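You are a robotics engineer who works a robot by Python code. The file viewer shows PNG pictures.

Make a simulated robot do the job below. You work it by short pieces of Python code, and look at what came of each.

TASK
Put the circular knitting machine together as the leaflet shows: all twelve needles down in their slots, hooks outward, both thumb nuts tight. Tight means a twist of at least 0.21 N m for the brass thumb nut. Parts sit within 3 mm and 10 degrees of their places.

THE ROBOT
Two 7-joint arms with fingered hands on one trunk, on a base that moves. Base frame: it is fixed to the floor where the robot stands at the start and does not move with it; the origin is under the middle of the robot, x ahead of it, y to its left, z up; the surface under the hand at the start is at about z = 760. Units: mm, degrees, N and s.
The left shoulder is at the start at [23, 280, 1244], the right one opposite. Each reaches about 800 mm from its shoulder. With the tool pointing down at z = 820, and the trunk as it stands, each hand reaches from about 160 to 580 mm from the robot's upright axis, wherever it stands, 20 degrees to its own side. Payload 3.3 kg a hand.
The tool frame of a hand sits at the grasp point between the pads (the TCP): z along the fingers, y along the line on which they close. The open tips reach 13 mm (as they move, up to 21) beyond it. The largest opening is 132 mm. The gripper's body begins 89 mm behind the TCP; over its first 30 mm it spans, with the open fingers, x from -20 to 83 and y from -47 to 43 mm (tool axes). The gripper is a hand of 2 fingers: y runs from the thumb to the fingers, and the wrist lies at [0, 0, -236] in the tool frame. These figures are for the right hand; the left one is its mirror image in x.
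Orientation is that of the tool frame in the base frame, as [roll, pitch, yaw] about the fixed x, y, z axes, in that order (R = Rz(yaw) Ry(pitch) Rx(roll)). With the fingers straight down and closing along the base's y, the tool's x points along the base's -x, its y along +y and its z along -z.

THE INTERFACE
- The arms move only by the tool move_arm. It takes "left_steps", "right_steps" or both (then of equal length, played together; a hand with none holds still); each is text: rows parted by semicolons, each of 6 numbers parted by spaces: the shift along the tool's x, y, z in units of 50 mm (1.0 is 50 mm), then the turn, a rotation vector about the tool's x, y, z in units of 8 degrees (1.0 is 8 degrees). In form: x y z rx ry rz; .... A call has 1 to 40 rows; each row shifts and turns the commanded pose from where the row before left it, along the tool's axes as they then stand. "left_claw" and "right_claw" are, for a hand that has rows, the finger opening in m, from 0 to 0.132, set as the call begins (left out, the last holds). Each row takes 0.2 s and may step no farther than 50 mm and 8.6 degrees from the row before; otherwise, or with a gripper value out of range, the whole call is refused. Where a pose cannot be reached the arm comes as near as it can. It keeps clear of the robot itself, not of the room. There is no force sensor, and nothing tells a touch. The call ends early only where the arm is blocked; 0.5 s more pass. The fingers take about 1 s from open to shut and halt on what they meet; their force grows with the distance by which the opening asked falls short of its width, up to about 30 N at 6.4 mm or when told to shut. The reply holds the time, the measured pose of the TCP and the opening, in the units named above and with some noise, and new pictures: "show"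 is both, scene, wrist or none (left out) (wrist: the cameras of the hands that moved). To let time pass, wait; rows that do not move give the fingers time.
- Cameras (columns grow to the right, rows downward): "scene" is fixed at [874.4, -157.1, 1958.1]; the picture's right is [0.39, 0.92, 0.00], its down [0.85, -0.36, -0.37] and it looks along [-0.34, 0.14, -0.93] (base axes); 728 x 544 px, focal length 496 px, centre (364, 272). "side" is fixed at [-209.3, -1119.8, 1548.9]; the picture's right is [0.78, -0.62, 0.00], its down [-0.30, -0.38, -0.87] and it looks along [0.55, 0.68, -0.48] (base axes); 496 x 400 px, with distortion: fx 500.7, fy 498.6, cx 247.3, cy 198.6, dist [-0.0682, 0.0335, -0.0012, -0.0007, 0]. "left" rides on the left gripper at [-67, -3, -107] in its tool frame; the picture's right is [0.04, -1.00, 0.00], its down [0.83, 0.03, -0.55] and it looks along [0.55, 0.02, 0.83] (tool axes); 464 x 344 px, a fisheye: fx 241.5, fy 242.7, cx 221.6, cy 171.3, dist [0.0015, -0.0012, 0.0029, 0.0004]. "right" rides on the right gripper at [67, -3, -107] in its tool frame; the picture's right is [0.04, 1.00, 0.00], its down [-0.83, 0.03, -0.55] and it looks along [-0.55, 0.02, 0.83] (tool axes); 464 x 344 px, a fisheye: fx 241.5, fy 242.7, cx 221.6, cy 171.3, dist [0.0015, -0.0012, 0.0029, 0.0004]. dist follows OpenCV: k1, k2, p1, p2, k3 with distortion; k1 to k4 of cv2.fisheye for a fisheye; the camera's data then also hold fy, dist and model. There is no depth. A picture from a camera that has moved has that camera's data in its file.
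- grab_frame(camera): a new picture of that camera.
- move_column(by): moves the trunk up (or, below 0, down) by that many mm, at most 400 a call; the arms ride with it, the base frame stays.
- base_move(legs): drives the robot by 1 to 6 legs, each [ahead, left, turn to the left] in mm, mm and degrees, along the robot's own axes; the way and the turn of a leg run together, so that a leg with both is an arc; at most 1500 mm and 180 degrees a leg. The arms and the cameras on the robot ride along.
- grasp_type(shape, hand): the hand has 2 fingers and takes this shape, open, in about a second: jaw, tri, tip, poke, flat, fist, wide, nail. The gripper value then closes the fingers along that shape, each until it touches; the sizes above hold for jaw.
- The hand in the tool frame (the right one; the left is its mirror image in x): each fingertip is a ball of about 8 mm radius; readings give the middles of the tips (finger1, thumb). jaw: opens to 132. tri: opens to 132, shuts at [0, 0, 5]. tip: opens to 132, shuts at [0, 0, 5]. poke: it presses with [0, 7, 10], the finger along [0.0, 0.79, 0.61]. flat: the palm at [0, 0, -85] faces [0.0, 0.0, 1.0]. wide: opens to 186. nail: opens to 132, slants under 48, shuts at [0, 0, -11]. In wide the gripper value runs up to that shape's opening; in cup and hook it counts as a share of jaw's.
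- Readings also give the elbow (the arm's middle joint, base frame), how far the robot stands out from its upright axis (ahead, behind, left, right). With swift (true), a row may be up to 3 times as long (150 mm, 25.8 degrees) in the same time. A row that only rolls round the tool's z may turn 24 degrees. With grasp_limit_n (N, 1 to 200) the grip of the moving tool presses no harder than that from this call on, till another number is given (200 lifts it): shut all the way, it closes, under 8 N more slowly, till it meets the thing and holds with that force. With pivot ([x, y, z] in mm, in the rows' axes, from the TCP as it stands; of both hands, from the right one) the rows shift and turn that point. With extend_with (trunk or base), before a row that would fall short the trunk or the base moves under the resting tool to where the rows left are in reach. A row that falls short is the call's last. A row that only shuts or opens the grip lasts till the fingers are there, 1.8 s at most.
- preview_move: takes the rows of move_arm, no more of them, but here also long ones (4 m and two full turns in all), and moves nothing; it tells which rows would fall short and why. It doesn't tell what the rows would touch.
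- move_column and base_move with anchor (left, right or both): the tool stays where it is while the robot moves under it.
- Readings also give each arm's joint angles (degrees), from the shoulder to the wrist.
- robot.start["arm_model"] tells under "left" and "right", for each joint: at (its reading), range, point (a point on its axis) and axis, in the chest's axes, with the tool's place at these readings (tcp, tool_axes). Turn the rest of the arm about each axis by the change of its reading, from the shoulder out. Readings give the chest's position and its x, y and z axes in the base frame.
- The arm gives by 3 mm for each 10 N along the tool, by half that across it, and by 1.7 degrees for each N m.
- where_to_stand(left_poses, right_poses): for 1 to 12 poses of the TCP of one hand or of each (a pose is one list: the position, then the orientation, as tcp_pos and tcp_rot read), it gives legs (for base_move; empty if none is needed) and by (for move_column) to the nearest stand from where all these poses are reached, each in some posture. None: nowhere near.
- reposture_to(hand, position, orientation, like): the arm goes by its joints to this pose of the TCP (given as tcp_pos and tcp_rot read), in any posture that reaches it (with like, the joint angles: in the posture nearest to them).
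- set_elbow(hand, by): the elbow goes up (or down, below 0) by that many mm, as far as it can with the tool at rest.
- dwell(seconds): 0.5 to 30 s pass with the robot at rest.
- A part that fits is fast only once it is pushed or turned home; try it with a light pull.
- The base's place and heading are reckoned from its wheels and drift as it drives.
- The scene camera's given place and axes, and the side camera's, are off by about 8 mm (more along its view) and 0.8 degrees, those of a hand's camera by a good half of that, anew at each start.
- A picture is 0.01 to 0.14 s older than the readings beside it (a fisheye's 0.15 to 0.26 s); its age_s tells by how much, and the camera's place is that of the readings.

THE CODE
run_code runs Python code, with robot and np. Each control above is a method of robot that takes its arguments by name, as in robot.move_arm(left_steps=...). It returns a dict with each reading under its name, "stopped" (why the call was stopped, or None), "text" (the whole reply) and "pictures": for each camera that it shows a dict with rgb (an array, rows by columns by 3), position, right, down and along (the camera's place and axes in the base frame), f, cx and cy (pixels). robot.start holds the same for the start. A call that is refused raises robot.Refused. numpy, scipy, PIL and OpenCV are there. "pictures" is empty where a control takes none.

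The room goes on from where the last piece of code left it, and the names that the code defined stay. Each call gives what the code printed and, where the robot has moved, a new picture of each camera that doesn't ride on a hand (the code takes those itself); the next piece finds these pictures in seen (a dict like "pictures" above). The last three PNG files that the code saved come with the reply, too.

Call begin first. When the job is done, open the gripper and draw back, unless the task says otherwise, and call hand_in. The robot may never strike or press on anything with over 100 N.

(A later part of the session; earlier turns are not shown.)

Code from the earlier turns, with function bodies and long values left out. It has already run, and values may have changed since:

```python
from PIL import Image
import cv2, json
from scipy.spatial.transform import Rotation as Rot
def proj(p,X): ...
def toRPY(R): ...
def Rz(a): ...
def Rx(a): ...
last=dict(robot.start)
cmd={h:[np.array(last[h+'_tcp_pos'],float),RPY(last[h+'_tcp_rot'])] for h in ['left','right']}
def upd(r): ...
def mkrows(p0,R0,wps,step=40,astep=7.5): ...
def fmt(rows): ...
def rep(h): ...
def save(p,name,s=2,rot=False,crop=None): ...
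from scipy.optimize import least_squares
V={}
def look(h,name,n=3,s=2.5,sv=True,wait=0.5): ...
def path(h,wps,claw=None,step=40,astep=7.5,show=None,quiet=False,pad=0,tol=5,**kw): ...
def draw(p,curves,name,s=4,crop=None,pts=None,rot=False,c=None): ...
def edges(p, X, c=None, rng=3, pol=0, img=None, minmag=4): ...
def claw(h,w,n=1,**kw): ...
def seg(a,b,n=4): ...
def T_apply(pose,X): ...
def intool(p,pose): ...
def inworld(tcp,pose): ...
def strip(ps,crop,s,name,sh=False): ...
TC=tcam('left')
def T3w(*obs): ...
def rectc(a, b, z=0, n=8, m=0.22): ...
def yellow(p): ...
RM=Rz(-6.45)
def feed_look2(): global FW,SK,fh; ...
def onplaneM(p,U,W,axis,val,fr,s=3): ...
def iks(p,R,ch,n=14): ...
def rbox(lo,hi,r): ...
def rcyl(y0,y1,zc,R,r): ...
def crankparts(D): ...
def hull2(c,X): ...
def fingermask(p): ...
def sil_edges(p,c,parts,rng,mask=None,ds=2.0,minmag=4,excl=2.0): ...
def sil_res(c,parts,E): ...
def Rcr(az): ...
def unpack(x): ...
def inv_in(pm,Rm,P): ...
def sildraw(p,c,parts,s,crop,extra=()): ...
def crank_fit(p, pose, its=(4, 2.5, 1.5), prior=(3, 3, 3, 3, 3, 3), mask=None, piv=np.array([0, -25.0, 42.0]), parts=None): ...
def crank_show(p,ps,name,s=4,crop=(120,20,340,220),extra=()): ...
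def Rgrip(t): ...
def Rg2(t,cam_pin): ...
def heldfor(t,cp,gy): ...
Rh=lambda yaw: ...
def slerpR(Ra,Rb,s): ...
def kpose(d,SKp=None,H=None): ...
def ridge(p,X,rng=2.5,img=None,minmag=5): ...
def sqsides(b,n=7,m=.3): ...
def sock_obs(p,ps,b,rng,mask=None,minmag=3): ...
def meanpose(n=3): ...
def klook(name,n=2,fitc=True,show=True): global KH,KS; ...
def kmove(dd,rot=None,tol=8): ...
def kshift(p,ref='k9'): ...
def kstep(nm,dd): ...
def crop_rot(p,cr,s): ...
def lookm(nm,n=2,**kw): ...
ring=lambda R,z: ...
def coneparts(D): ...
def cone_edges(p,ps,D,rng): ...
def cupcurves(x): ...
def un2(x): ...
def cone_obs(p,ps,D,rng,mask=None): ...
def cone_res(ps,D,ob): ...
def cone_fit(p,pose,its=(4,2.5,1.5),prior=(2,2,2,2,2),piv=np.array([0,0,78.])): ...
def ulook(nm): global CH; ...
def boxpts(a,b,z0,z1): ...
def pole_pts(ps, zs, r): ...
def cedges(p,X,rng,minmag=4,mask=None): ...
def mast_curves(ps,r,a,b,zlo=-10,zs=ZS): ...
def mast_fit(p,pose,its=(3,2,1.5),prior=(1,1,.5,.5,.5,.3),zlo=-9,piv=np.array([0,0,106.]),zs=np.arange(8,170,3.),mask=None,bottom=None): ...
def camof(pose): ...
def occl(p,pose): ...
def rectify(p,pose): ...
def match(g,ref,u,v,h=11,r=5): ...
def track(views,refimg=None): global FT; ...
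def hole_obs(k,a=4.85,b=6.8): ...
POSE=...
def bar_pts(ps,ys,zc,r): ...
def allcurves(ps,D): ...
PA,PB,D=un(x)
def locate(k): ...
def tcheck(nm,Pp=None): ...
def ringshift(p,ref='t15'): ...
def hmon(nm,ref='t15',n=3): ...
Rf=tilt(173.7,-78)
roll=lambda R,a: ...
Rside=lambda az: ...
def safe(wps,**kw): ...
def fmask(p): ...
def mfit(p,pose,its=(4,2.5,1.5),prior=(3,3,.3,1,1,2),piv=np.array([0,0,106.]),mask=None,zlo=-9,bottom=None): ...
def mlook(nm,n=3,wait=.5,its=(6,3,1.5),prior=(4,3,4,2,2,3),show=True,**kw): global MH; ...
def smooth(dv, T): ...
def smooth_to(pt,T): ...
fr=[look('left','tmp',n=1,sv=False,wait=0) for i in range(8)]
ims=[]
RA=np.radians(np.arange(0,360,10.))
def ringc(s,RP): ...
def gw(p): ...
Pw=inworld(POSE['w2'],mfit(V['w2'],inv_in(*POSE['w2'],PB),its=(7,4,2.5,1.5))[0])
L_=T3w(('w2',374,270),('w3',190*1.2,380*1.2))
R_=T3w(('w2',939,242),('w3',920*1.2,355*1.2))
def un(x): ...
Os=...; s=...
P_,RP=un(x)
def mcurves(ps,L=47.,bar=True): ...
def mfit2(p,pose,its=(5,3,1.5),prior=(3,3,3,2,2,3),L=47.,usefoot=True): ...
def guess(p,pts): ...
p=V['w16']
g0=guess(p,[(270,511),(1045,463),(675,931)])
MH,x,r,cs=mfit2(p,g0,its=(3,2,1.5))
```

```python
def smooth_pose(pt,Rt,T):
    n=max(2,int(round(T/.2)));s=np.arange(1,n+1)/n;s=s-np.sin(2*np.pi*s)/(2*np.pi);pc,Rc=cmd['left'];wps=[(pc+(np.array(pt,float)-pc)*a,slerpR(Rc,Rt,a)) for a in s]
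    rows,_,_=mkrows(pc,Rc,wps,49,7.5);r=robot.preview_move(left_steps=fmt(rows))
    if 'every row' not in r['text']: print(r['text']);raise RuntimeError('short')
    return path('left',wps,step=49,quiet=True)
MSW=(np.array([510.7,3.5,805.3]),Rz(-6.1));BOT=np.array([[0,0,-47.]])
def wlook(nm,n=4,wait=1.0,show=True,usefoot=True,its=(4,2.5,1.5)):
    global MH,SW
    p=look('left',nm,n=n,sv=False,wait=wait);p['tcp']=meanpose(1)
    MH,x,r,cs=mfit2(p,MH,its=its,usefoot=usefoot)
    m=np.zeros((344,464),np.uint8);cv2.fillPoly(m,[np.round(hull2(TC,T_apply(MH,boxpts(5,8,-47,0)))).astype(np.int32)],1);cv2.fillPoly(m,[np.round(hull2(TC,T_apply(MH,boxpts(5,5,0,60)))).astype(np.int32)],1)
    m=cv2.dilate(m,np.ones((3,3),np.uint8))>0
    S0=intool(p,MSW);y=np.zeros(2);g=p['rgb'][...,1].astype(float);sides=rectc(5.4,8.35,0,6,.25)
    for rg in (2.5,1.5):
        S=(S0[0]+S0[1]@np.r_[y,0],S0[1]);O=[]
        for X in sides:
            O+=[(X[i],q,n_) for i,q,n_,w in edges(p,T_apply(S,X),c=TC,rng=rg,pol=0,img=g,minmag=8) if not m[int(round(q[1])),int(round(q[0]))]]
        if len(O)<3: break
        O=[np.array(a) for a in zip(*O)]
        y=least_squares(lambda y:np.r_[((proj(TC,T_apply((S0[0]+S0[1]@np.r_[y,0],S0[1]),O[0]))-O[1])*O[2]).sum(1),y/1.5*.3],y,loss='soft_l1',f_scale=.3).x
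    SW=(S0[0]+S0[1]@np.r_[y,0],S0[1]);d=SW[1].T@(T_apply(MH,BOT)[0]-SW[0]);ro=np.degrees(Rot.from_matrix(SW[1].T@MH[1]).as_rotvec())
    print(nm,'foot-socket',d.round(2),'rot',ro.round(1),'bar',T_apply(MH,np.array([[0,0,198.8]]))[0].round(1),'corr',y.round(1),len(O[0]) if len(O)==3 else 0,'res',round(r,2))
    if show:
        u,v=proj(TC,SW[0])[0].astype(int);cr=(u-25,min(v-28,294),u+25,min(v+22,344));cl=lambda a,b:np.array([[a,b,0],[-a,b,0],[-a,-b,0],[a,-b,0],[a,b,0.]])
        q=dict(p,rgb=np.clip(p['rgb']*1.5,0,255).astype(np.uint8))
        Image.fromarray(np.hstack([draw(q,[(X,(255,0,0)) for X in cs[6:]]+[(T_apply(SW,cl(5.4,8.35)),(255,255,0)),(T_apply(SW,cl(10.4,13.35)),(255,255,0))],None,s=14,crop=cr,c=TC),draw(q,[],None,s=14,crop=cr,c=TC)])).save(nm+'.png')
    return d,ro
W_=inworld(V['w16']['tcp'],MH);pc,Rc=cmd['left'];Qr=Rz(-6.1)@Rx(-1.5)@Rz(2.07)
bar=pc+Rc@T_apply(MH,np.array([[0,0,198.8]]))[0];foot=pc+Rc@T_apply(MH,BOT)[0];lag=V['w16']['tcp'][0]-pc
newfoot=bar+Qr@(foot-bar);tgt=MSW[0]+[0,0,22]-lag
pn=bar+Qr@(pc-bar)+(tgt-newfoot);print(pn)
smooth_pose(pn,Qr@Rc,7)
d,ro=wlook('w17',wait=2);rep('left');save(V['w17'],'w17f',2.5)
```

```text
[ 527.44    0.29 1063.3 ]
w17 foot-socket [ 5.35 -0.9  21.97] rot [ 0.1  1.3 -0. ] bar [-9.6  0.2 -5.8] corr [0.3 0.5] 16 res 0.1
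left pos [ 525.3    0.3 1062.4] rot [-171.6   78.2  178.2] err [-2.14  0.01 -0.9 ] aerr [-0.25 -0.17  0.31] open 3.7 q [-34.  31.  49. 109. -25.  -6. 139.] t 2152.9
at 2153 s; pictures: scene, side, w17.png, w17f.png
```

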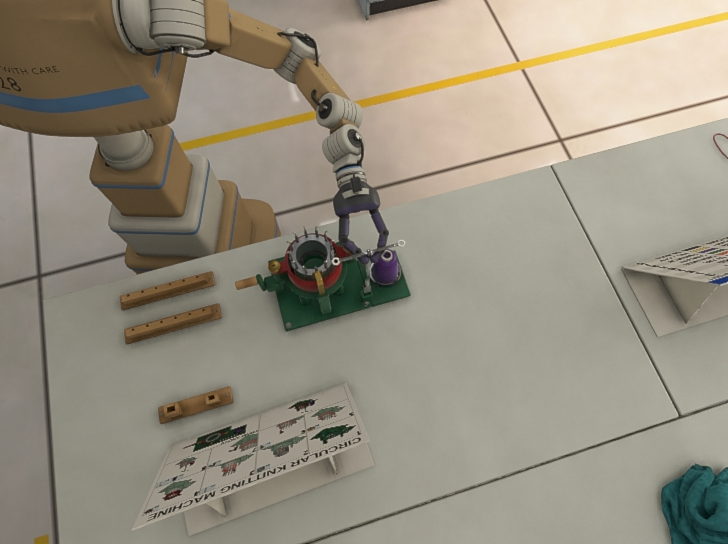

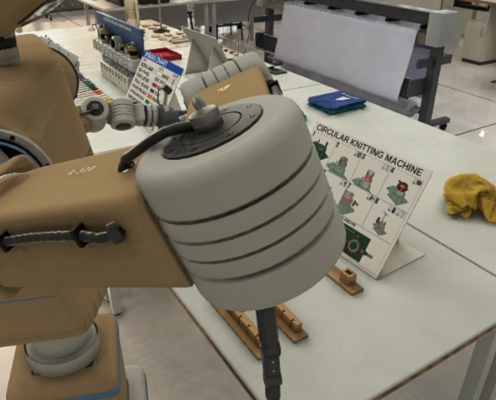

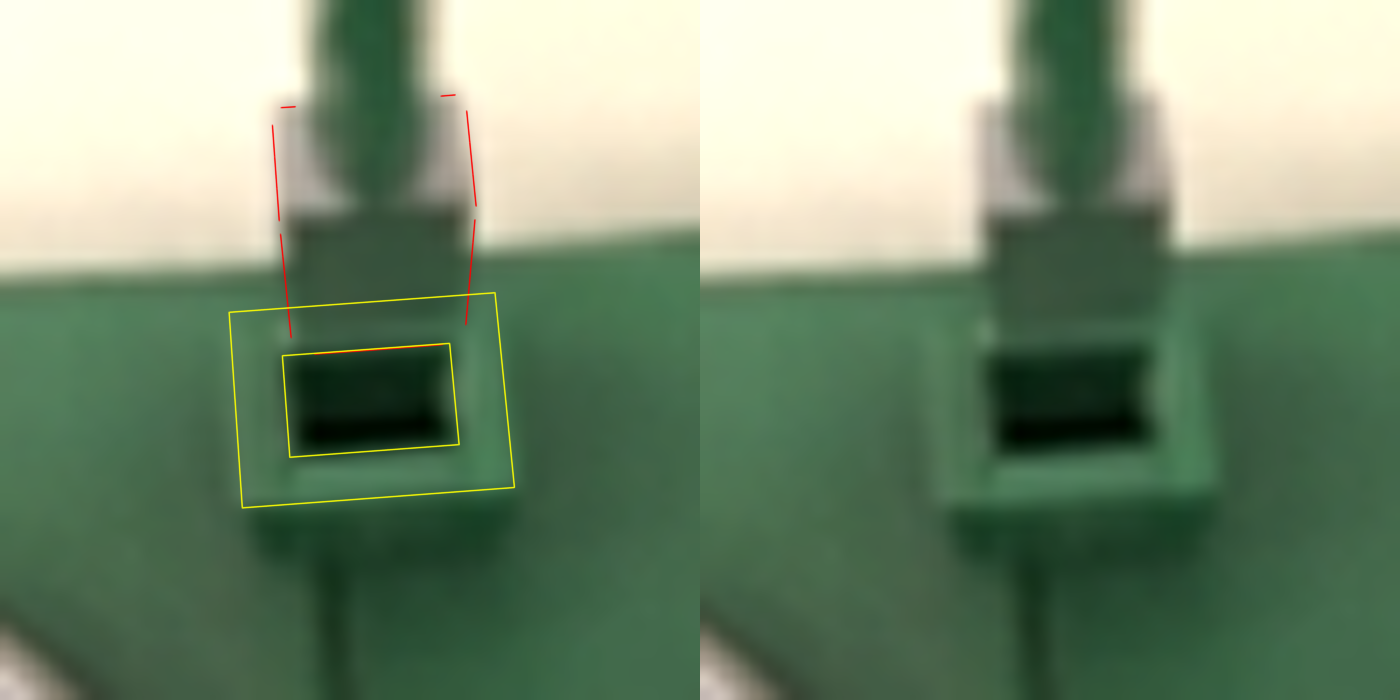

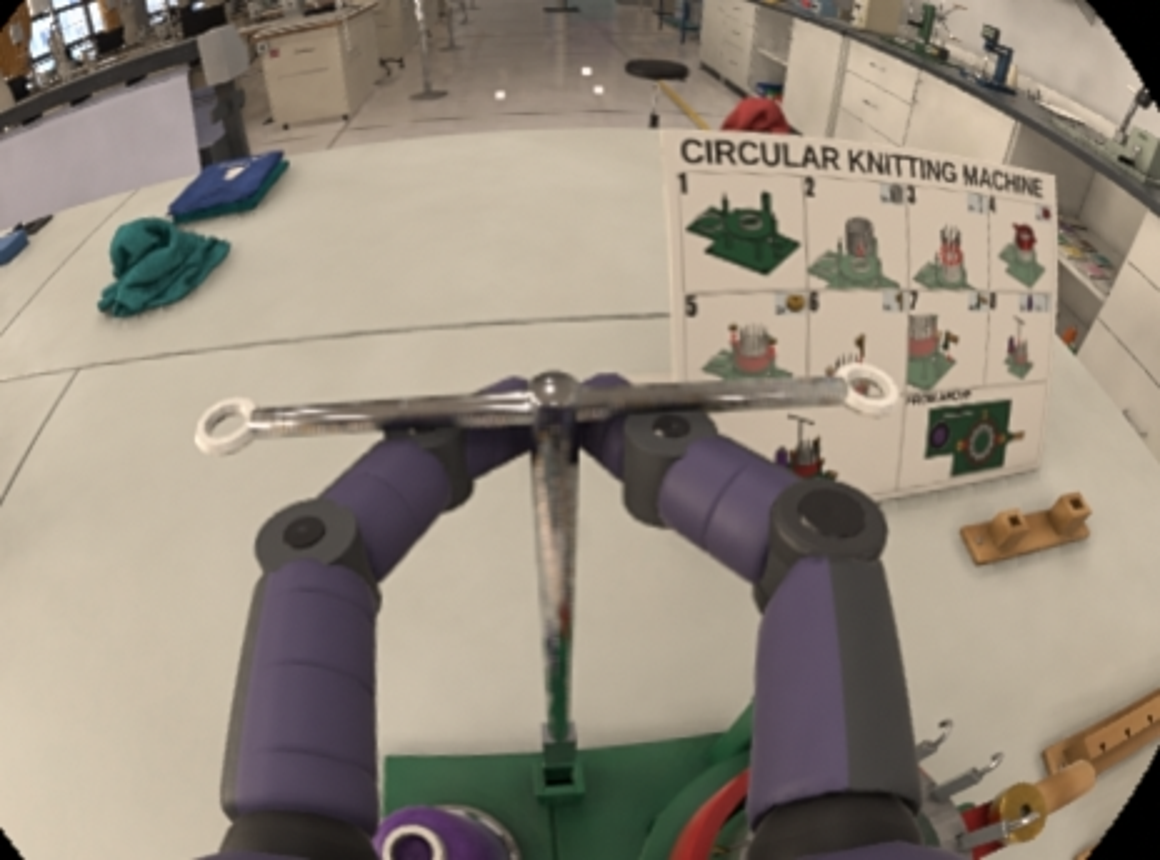

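```python
USEB=[False]
def mcurves(ps,L=47.,bar=True):
    D=[4.87,5.,8.,198.8,3.0];cs=[T_apply(ps,ringc(s_,RP)) for s_ in (-1,1)]
    for ys in (np.arange(-60,-34,3.),np.arange(36,61,3.)): cs+=bar_pts(ps,ys,D[3],D[4])
    a,b=D[1:3]
    for sy in (-1,1):
        cs.append(T_apply(ps,seg([a-1.5,sy*b,0],[-a+1.5,sy*b,0],5)));cs.append(T_apply(ps,seg([-a,sy*b,-6],[-a,sy*b,-22],3)))
        cs.append(T_apply(ps,seg([-a,sy*4.5,0],[-a,sy*6.6,0],4)))
    if USEB[0]: cs.append(T_apply(ps,seg([-a,-5.5,-L],[-a,5.5,-L],8)))
    return cs
for k in ('w16','w17'):
    g_=g0 if k=='w16' else MH
    ps,x,r,cs=mfit2(V[k],g_,its=(3,2,1.5));W_=inworld(V[k]['tcp'],ps);print(k,round(r,3),toRPY(W_[1]),T_apply(W_,BOT)[0].round(1),proj(TC,T_apply(ps,np.array([[-5,0,-47.]]))).round(1))
MH=ps;d=SW[1].T@(T_apply(MH,BOT)[0]-SW[0]);print(d)
smooth_pose(cmd['left'][0]+MSW[1]@(np.array([0,0,9.])-d),cmd['left'][1],4)
d,ro=wlook('w18',wait=1.5)
```

```text
w16 0.087 [ 1.56  2.89 -2.03] [572.2 -12.2 832.2] [[224.5 311.3]]
w17 0.093 [ 0.1   1.14 -6.12] [517.    2.4 827.2] [[223.5 306. ]]
[ 5.99 -0.93 21.95]
w18 foot-socket [-0.02  0.4   9.55] rot [0.2 1.3 0.1] bar [-9.6  0.2 -5.5] corr [0.1 0. ] 3 res 0.09
at 2159 s; pictures: scene, side, w18.png
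```

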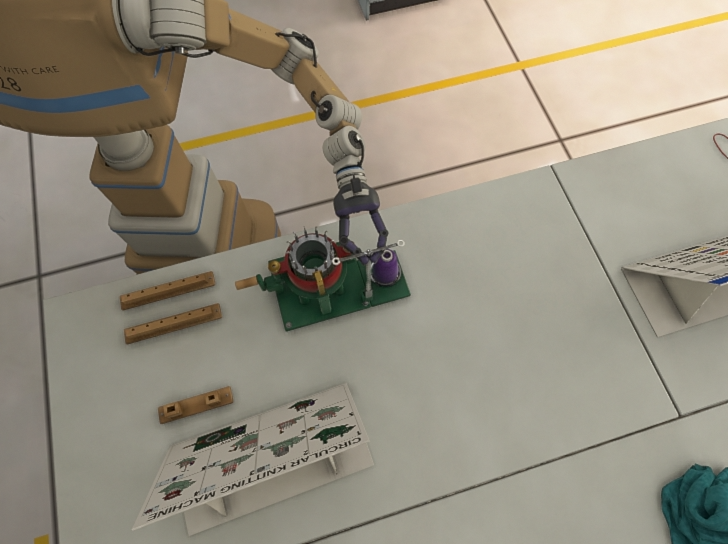

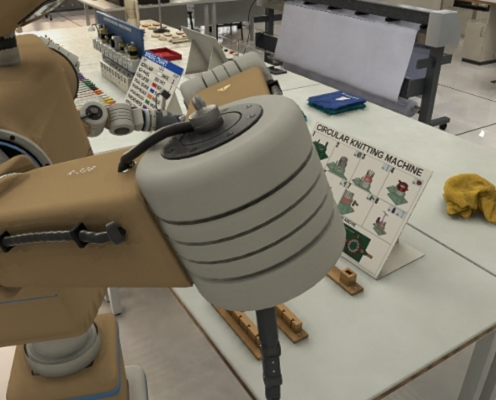

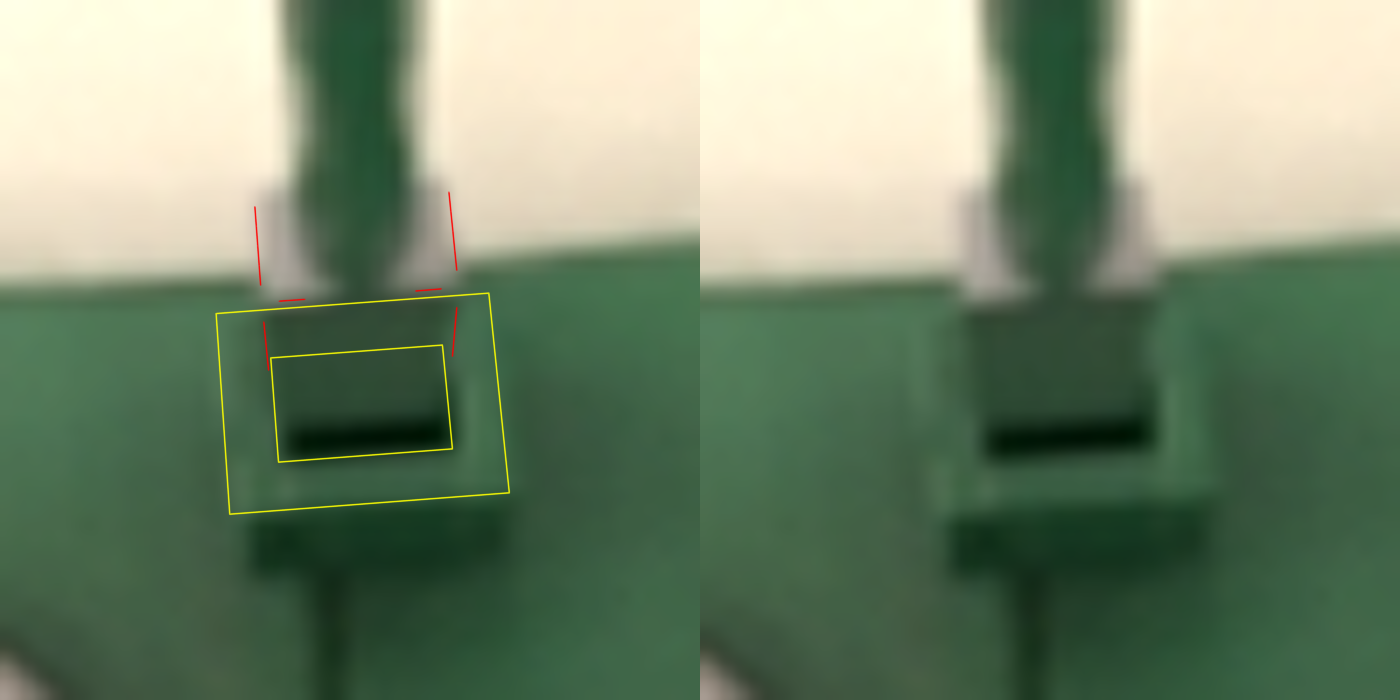

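```python
smooth_pose(cmd['left'][0]+MSW[1]@np.array([-.1,-.5,-6.]),cmd['left'][1],2)
d,ro=wlook('w19',n=6,wait=1.5)
p=V['w19'];g=p['rgb'][...,1].astype(float);u,v=proj(TC,SW[0])[0].round().astype(int)
print(np.round(g[v-4:v+9,u-9:u+10]).astype(int))
```

```text
w19 foot-socket [-3.58 -0.05  5.01] rot [0.2 2.2 0.1] bar [-9.6  0.3 -5.3] corr [0. 0.] 0 res 0.09
[[75 71 65 62 59 57 57 57 57 56 54 52 52 52 53 54 61 73 75]
 [75 70 64 54 52 52 54 55 55 54 54 54 53 55 55 56 62 74 74]
 [74 68 64 56 54 55 56 56 56 55 55 54 54 55 56 56 62 73 73]
 [74 68 64 55 54 55 55 56 55 54 54 54 53 54 54 56 62 71 70]
 [70 66 63 55 54 54 55 55 55 54 53 54 53 54 54 56 63 67 68]
 [69 64 62 54 53 53 55 54 55 53 54 53 53 53 54 59 65 67 66]
 [70 63 59 52 52 53 54 54 54 53 52 52 52 52 53 59 66 66 64]
 [68 62 58 48 52 54 54 54 53 53 53 52 51 52 54 59 64 64 64]
 [70 62 56 44 52 54 53 51 50 49 49 50 50 52 56 58 61 65 65]
 [72 64 58 47 52 54 51 49 47 47 48 50 50 51 53 57 61 67 65]
 [71 64 60 52 52 52 51 48 47 48 48 47 48 49 48 49 52 55 52]
 [62 53 50 47 46 46 45 44 43 43 43 44 44 44 44 45 46 46 45]
 [55 43 39 36 40 41 41 40 41 40 40 40 40 41 40 43 45 45 45]]
at 2163 s; pictures: scene, side, w19.png
```

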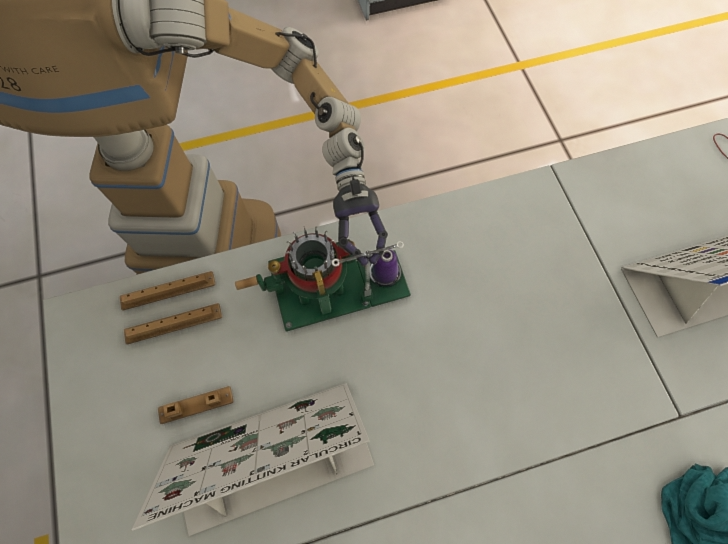

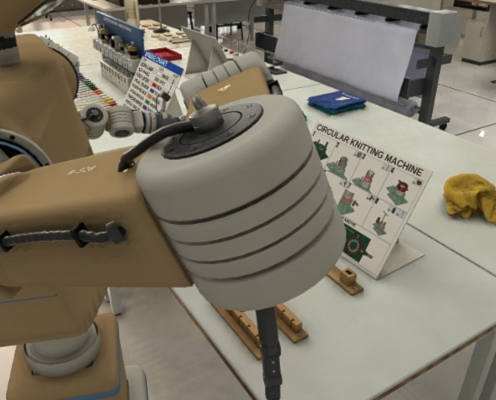

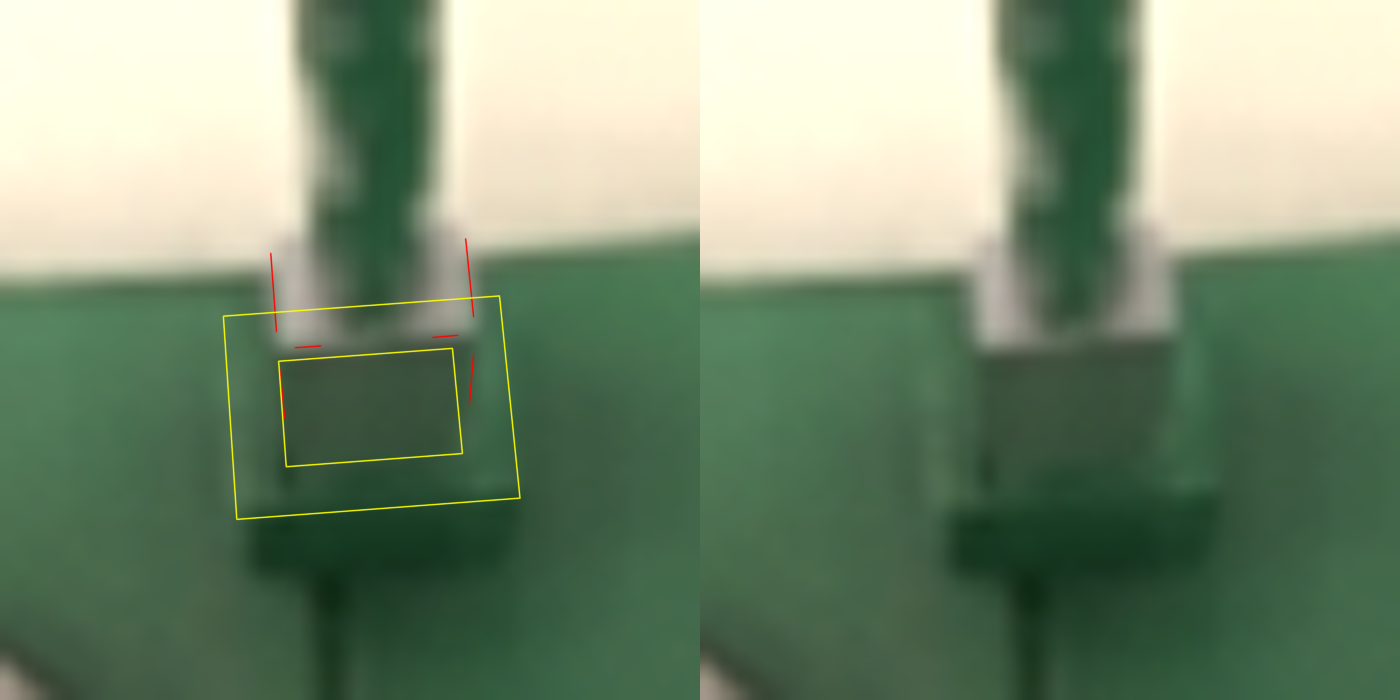

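```python
import inspect
d,ro=wlook('w20',show=False)
smooth(MSW[1]@np.array([-d[0]*0.9,-d[1],0]),1.6)
d,ro=wlook('w21');print(meanpose(1)[0],cmd['left'][0])
save(V['w21'],'w21f',2.5)
```

```text
w20 foot-socket [-0.15 -0.13  4.91] rot [0.2 1.4 0.1] bar [-9.6  0.2 -5.4] corr [0. 0.] 0 res 0.07
w21 foot-socket [-0.52 -0.09  4.9 ] rot [0.2 1.4 0.2] bar [-9.5  0.3 -5.3] corr [0. 0.] 0 res 0.09
[ 519.4    0.9 1045.5] [ 521.58    1.49 1044.35]
at 2168 s; pictures: scene, side, w21.png, w21f.png
```

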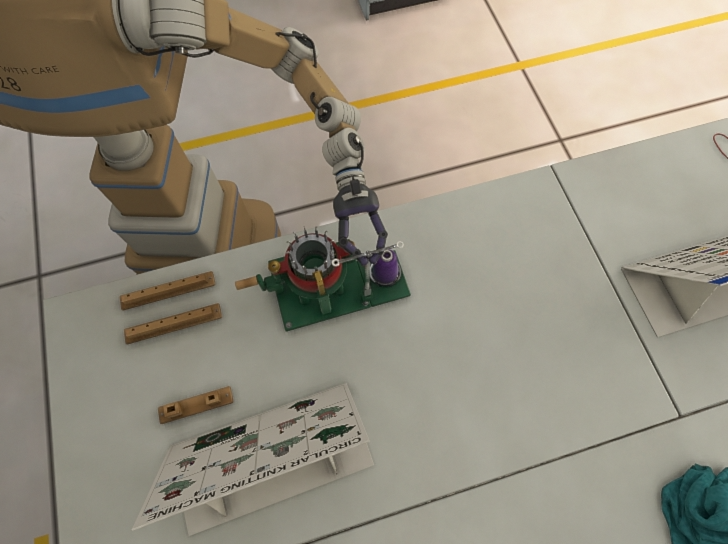

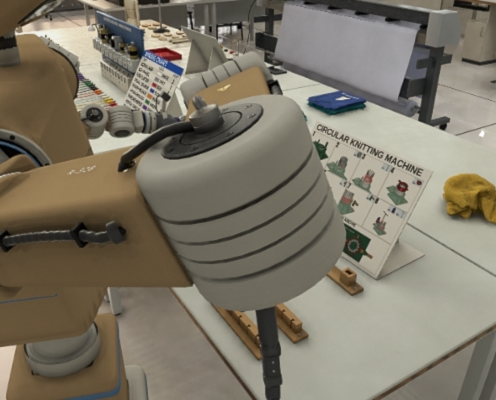

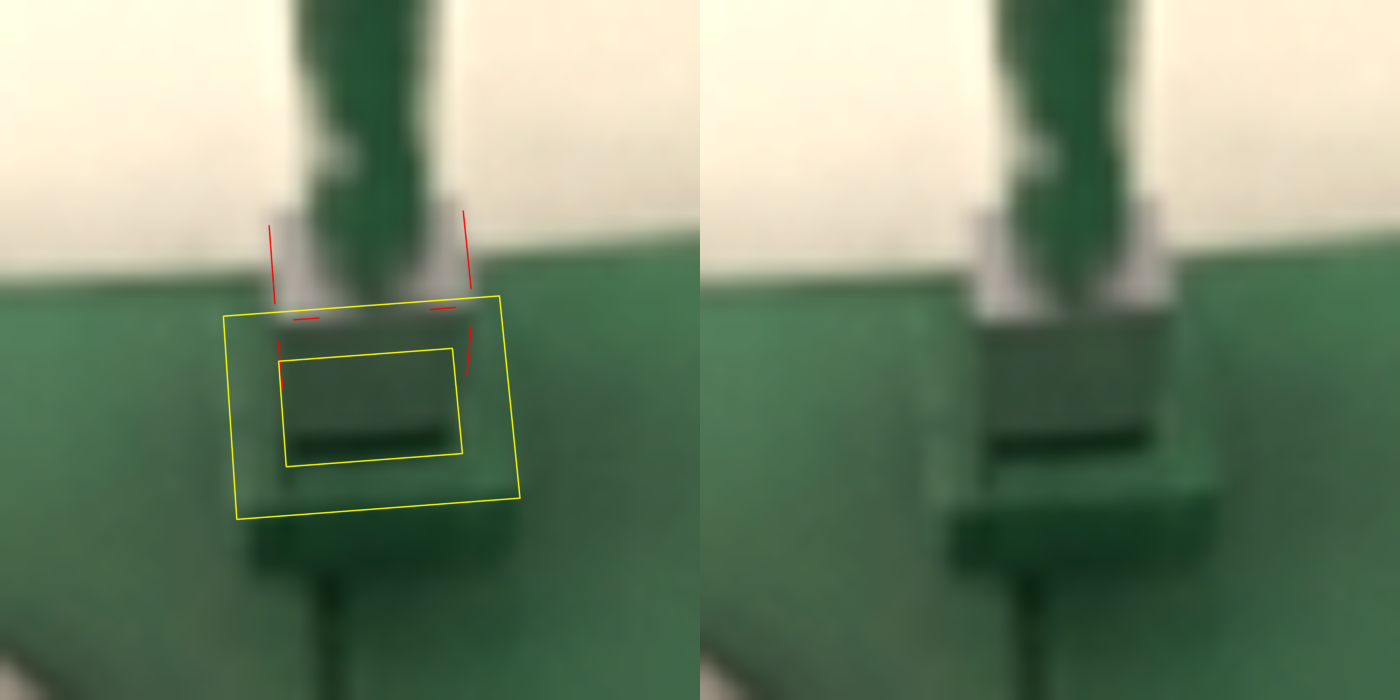

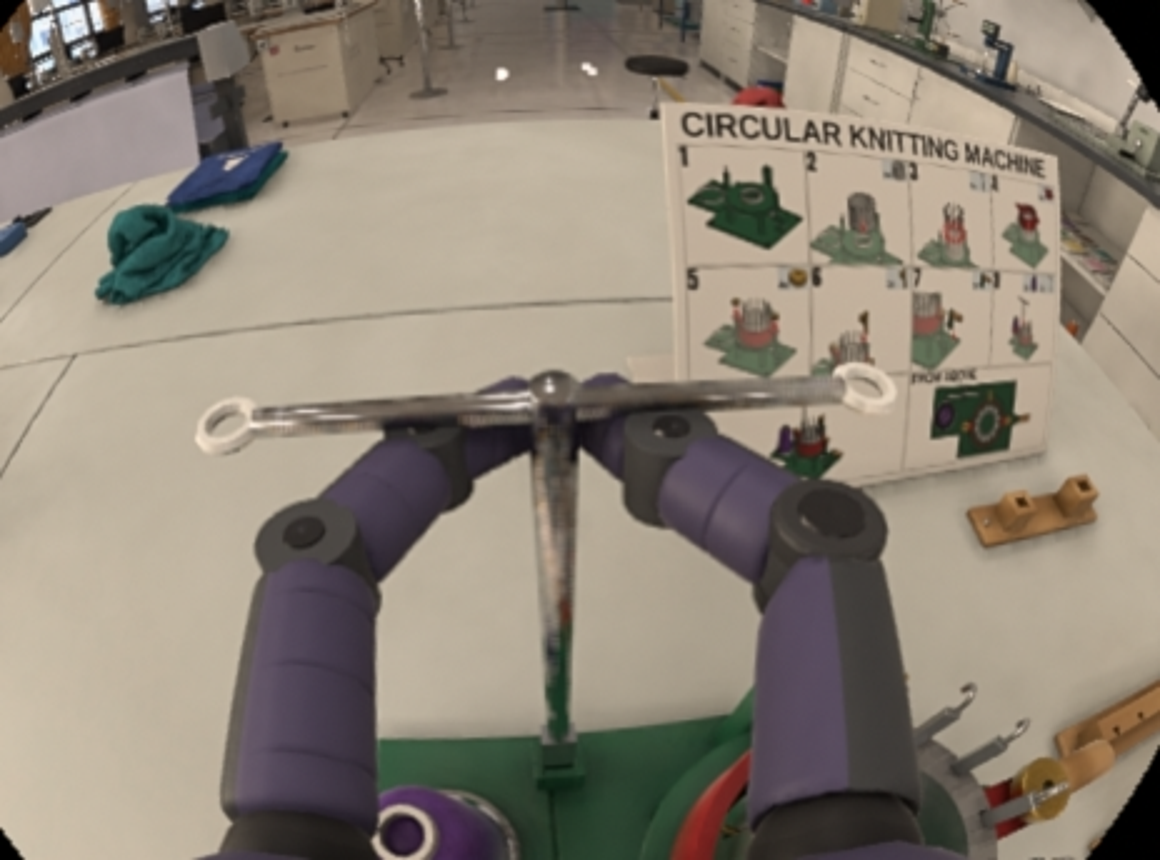

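```python
ims=[]
u,v=proj(TC,SW[0])[0].astype(int)
for i in range(10):
    r=robot.grab_frame(camera='left');im=r['pictures']['left']['rgb'];ims.append(im[v-20:v+12,u-14:u+14].astype(float));print(r.get('time'),end=' ')
A=np.hstack(ims)*1.6
Image.fromarray(np.clip(A,0,255).astype(np.uint8)).resize((A.shape[1]*7,A.shape[0]*7),Image.BICUBIC).save('sw.png')
```

```text
None None None None None None None None None None
at 2168 s; pictures: sw.png
```

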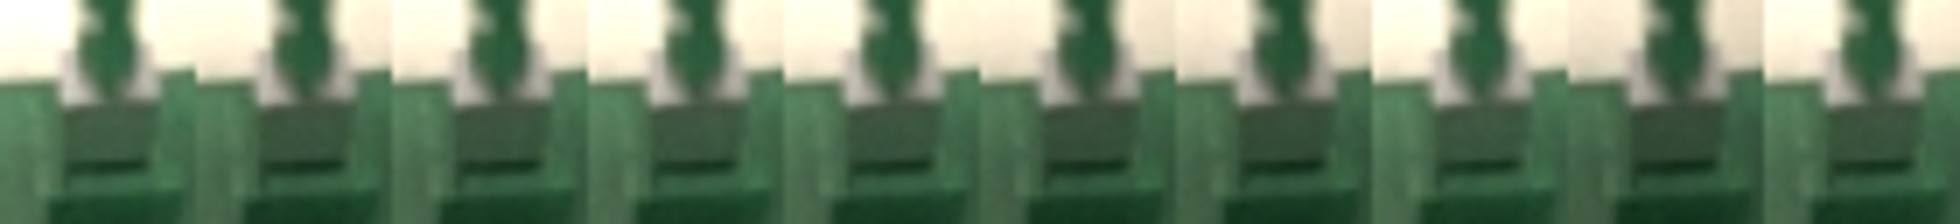

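```python
ims=[]
for i in range(10):
    upd(robot.dwell(seconds=0.5+0.07*(i%3)))
    r=robot.grab_frame(camera='left');im=r['pictures']['left']['rgb'];ims.append(im[v-20:v+12,u-14:u+14].astype(float))
A=np.hstack(ims)*1.6
Image.fromarray(np.clip(A,0,255).astype(np.uint8)).resize((A.shape[1]*7,A.shape[0]*7),Image.BICUBIC).save('sw.png')
```

```text
at 2174 s; pictures: scene, side, sw.png
```

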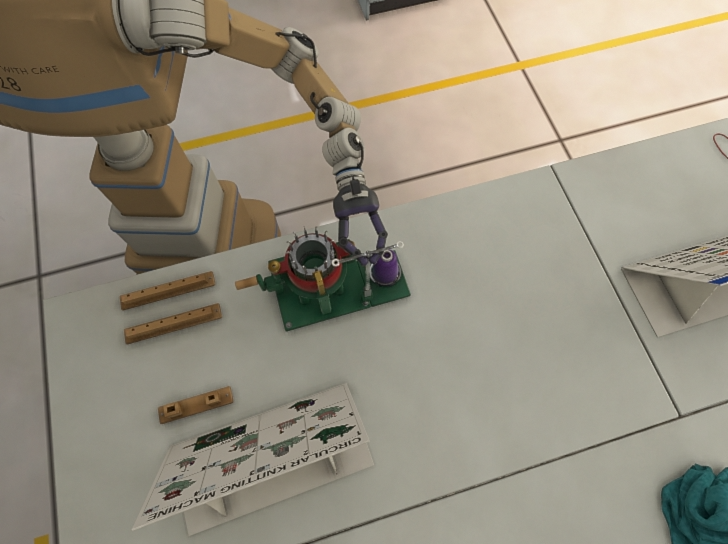

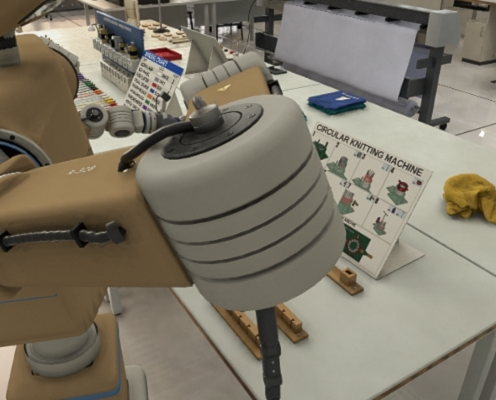

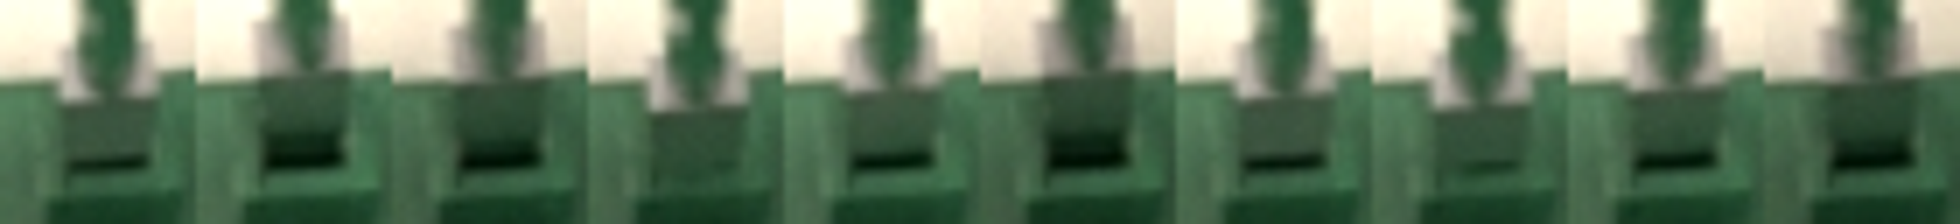

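```python
D=[]
for i in range(10):
    d,ro=wlook('s%d'%i,n=2,wait=0.5+0.07*(i%3),show=False);D.append(np.r_[d,ro])
D=np.array(D);print(D.mean(0),D.min(0),D.max(0))
```

```text
s0 foot-socket [-0.86  0.03  4.89] rot [0.2 1.5 0.2] bar [-9.5  0.2 -5.3] corr [0. 0.] 0 res 0.07
s1 foot-socket [ 3.96 -0.1   4.81] rot [0.2 0.2 0.2] bar [-9.5  0.2 -5.4] corr [0.8 0.1] 9 res 0.09
s2 foot-socket [-0.63  0.11  4.89] rot [0.2 1.5 0.2] bar [-9.5  0.2 -5.3] corr [0. 0.] 0 res 0.08
s3 foot-socket [1.19 0.19 4.84] rot [0.3 0.9 0.3] bar [-9.5  0.1 -5.3] corr [0.8 0. ] 6 res 0.07
s4 foot-socket [1.46 0.3  4.83] rot [0.3 0.8 0.3] bar [-9.5  0.1 -5.3] corr [0.7 0. ] 6 res 0.08
s5 foot-socket [ 0.88 -0.11  4.83] rot [0.2 1.1 0.2] bar [-9.5  0.3 -5.3] corr [0. 0.] 0 res 0.08
s6 foot-socket [ 2.96 -0.18  4.8 ] rot [0.3 0.4 0.3] bar [-9.5  0.2 -5.3] corr [0.8 0.4] 8 res 0.09
s7 foot-socket [ 0.18 -0.07  4.84] rot [0.2 1.3 0.2] bar [-9.5  0.3 -5.3] corr [0. 0.] 0 res 0.07
s8 foot-socket [2.54 0.2  4.82] rot [0.3 0.6 0.3] bar [-9.5  0.1 -5.3] corr [0.7 0.1] 7 res 0.08
s9 foot-socket [1.45 0.31 4.84] rot [0.3 1.  0.3] bar [-9.5  0.1 -5.3] corr [0. 0.] 0 res 0.08
[1.31 0.07 4.84 0.24 0.93 0.26] [-0.86 -0.18  4.8   0.18  0.22  0.2 ] [3.96 0.31 4.89 0.3  1.53 0.33]
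at 2185 s; pictures: scene, side
```

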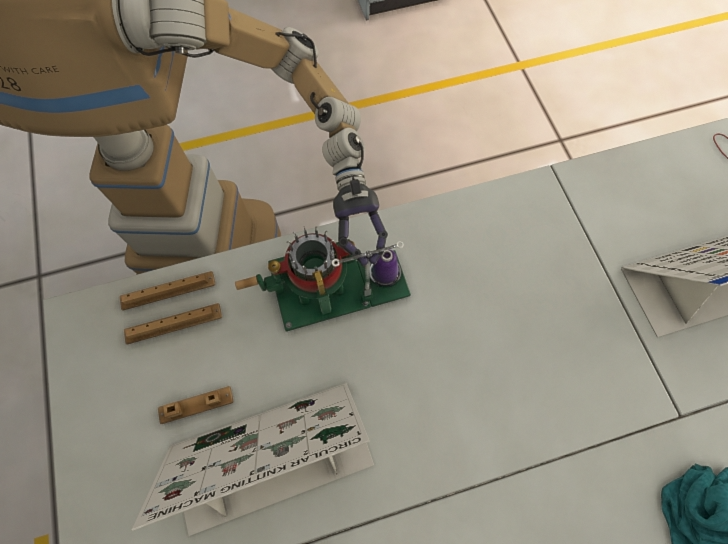

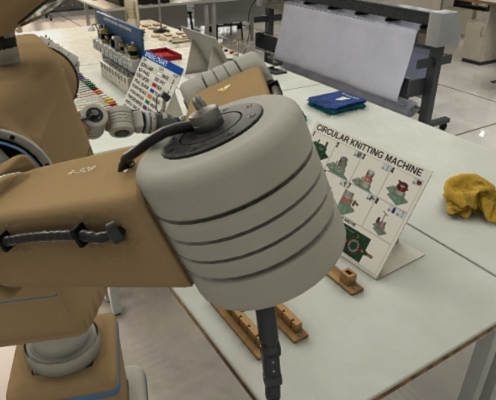

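```python
smooth(MSW[1]@np.array([-1.1,0,-3.0]),2.7)
upd(robot.dwell(seconds=20))
D=[]
for i in range(6):
    d,ro=wlook('s%d'%i,n=2,wait=0.5+0.07*(i%3),show=(i==5));D.append(np.r_[d,ro])
D=np.array(D);print(D.mean(0),D.min(0),D.max(0))
```

```text
s0 foot-socket [0.88 1.49 1.87] rot [0.2 0.9 0.3] bar [-9.5  0.3 -5.2] corr [-0.5 -0. ] 3 res 0.06
s1 foot-socket [-0.09  1.55  1.82] rot [0.2 1.  0.3] bar [-9.5  0.2 -5.1] corr [0. 0.] 0 res 0.07
s2 foot-socket [0.12 1.47 1.77] rot [0.2 1.  0.2] bar [-9.5  0.3 -5.1] corr [0. 0.] 0 res 0.08
s3 foot-socket [1.01 1.37 1.74] rot [0.1 0.9 0.2] bar [-9.5  0.3 -5.1] corr [-0.5 -0. ] 3 res 0.07
s4 foot-socket [-0.24  1.5   1.77] rot [0.2 1.1 0.2] bar [-9.5  0.3 -5.1] corr [0. 0.] 0 res 0.07
s5 foot-socket [0.93 1.55 1.76] rot [0.2 0.9 0.3] bar [-9.5  0.3 -5.1] corr [-0.5 -0. ] 3 res 0.08
[0.44 1.49 1.79 0.19 0.95 0.25] [-0.24  1.37  1.74  0.15  0.88  0.2 ] [1.01 1.55 1.87 0.21 1.06 0.27]
at 2214 s; pictures: scene, side, s5.png
```

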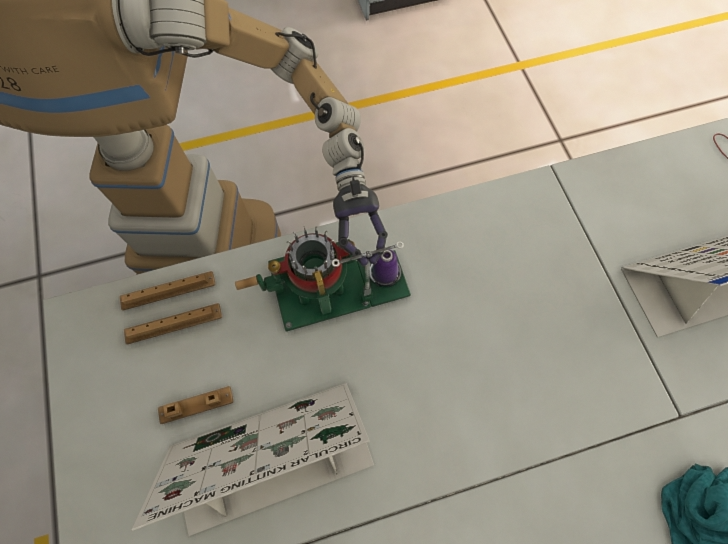

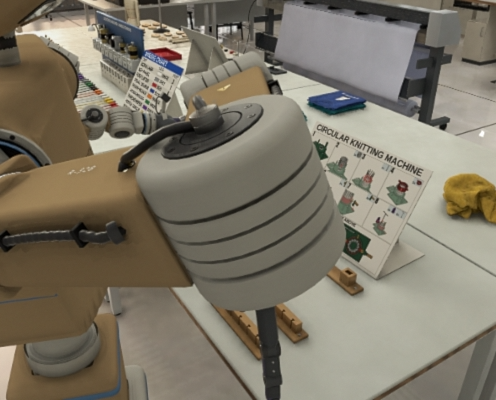

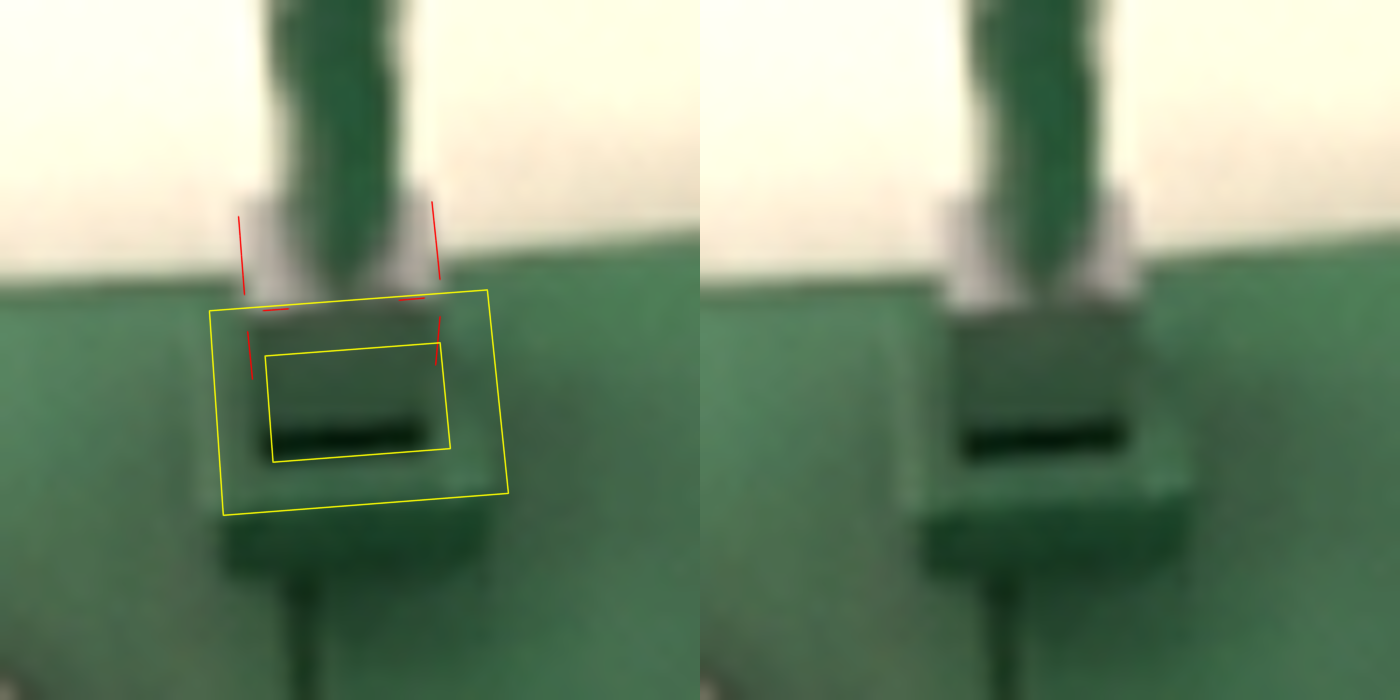

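```python
def zoomfoot(nm,S=None):
    p=V[nm];S=S or SW
    u,v=proj(TC,S[0])[0].astype(int);cr=(u-20,min(v-22,304),u+20,min(v+18,344));cl=lambda a,b,z=0:np.array([[a,b,z],[-a,b,z],[-a,-b,z],[a,-b,z],[a,b,z]],float)
    q=dict(p,rgb=np.clip(p['rgb']*2.0,0,255).astype(np.uint8))
    Image.fromarray(np.hstack([draw(q,[(T_apply(MH,cl(5,8,-47)),(255,0,0)),(T_apply(MH,cl(5,8,0)),(0,0,255)),(T_apply(S,cl(5.4,8.35)),(255,255,0)),(T_apply(S,cl(10.4,13.35)),(255,255,0))],None,s=20,crop=cr,c=TC),draw(q,[],None,s=20,crop=cr,c=TC)])).save(nm+'z.png')
    print(cr)
d,ro=wlook('w22',n=8,show=False);zoomfoot('w22')
g=V['w22']['rgb'][...,1].astype(float)
u,v=proj(TC,SW[0])[0].astype(int)
np.set_printoptions(linewidth=250)
print(np.arange(u-15,u+16));print(g[v-8:v+12,u-15:u+16].round().astype(int))
```

```text
w22 foot-socket [0.85 1.29 1.74] rot [0.1 0.9 0.2] bar [-9.5  0.4 -5.1] corr [-0.5 -0. ] 3 res 0.07
(np.int64(204), np.int64(280), np.int64(244), np.int64(320))
[209 210 211 212 213 214 215 216 217 218 219 220 221 222 223 224 225 226 227 228 229 230 231 232 233 234 235 236 237 238 239]
[[ 77  77  75  74  73  71  76  92 111 110 101  87  74  61  54  62  68  78  88  94  94  83  70  70  72  73  74  74  75  76  77]
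 [ 77  77  76  76  75  73  77  89 104 102  96  90  80  68  57  58  60  65  69  72  73  72  71  72  73  72  72  72  73  74  75]
 [ 80  79  79  81  77  73  71  71  71  67  62  59  57  54  52  52  52  51  52  52  55  62  71  72  72  70  70  72  72  73  73]
 [ 79  79  79  82  78  73  68  62  52  50  49  50  51  52  52  51  51  50  50  51  53  60  69  70  68  67  68  71  72  72  73]
 [ 78  77  76  80  77  72  68  62  52  50  51  52  52  52  53  52  51  51  52  52  54  59  64  66  65  65  66  69  70  70  71]
 [ 76  75  73  76  75  70  66  60  52  51  51  52  51  52  51  52  52  51  52  51  52  54  59  63  62  62  64  65  67  68  68]
 [ 74  72  71  73  74  69  63  59  51  50  51  51  51  51  50  51  51  51  51  50  51  54  56  59  60  61  62  64  65  65  66]
 [ 73  71  70  72  73  68  61  58  50  49  50  50  51  50  49  50  50  50  50  50  52  56  57  58  59  60  61  61  62  63  63]
 [ 72  70  68  70  72  67  61  57  48  49  49  50  50  49  49  49  50  50  49  49  51  56  58  60  59  59  58  59  60  61  60]
 [ 71  69  68  69  71  68  61  58  48  48  48  48  49  48  47  47  46  47  45  43  48  57  61  62  59  57  56  57  59  59  60]
 [ 70  68  66  67  71  68  62  58  44  38  37  36  35  33  31  30  29  29  28  29  41  57  62  64  61  57  55  56  58  58  59]
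 [ 68  66  64  66  70  69  64  57  40  24  19  19  18  17  15  16  16  17  18  25  42  61  66  67  63  57  55  56  57  58  59]
 [ 66  65  64  65  71  71  65  58  40  28  30  32  34  35  37  39  40  41  42  46  55  65  67  67  64  58  55  55  56  57  58]
 [ 66  64  62  63  72  72  64  60  53  50  53  54  55  56  57  59  59  60  60  61  63  65  69  68  66  58  54  54  57  57  58]
 [ 66  64  62  63  72  73  64  62  61  61  62  62  60  60  61  62  61  61  61  61  62  64  71  68  65  57  54  55  57  58  58]
 [ 65  65  62  63  72  73  65  62  60  60  60  59  58  57  57  57  56  56  55  55  54  56  58  54  50  50  52  55  57  57  58]
 [ 64  64  62  62  66  66  58  53  49  50  50  48  47  45  44  45  44  44  44  44  44  44  46  44  43  49  53  56  57  57  59]
 [ 64  64  63  61  60  54  44  41  37  42  42  41  41  41  40  41  40  40  40  41  41  41  42  41  43  50  52  55  57  58  59]
 [ 64  64  62  60  58  52  40  38  38  40  40  39  40  39  39  39  39  39  39  38  39  40  39  39  42  50  53  55  57  58  59]
 [ 63  64  62  60  58  50  39  36  37  38  37  38  37  36  36  36  35  36  36  37  38  38  38  39  44  51  54  56  57  58  60]]
at 2216 s; pictures: scene, side, w22z.png
```

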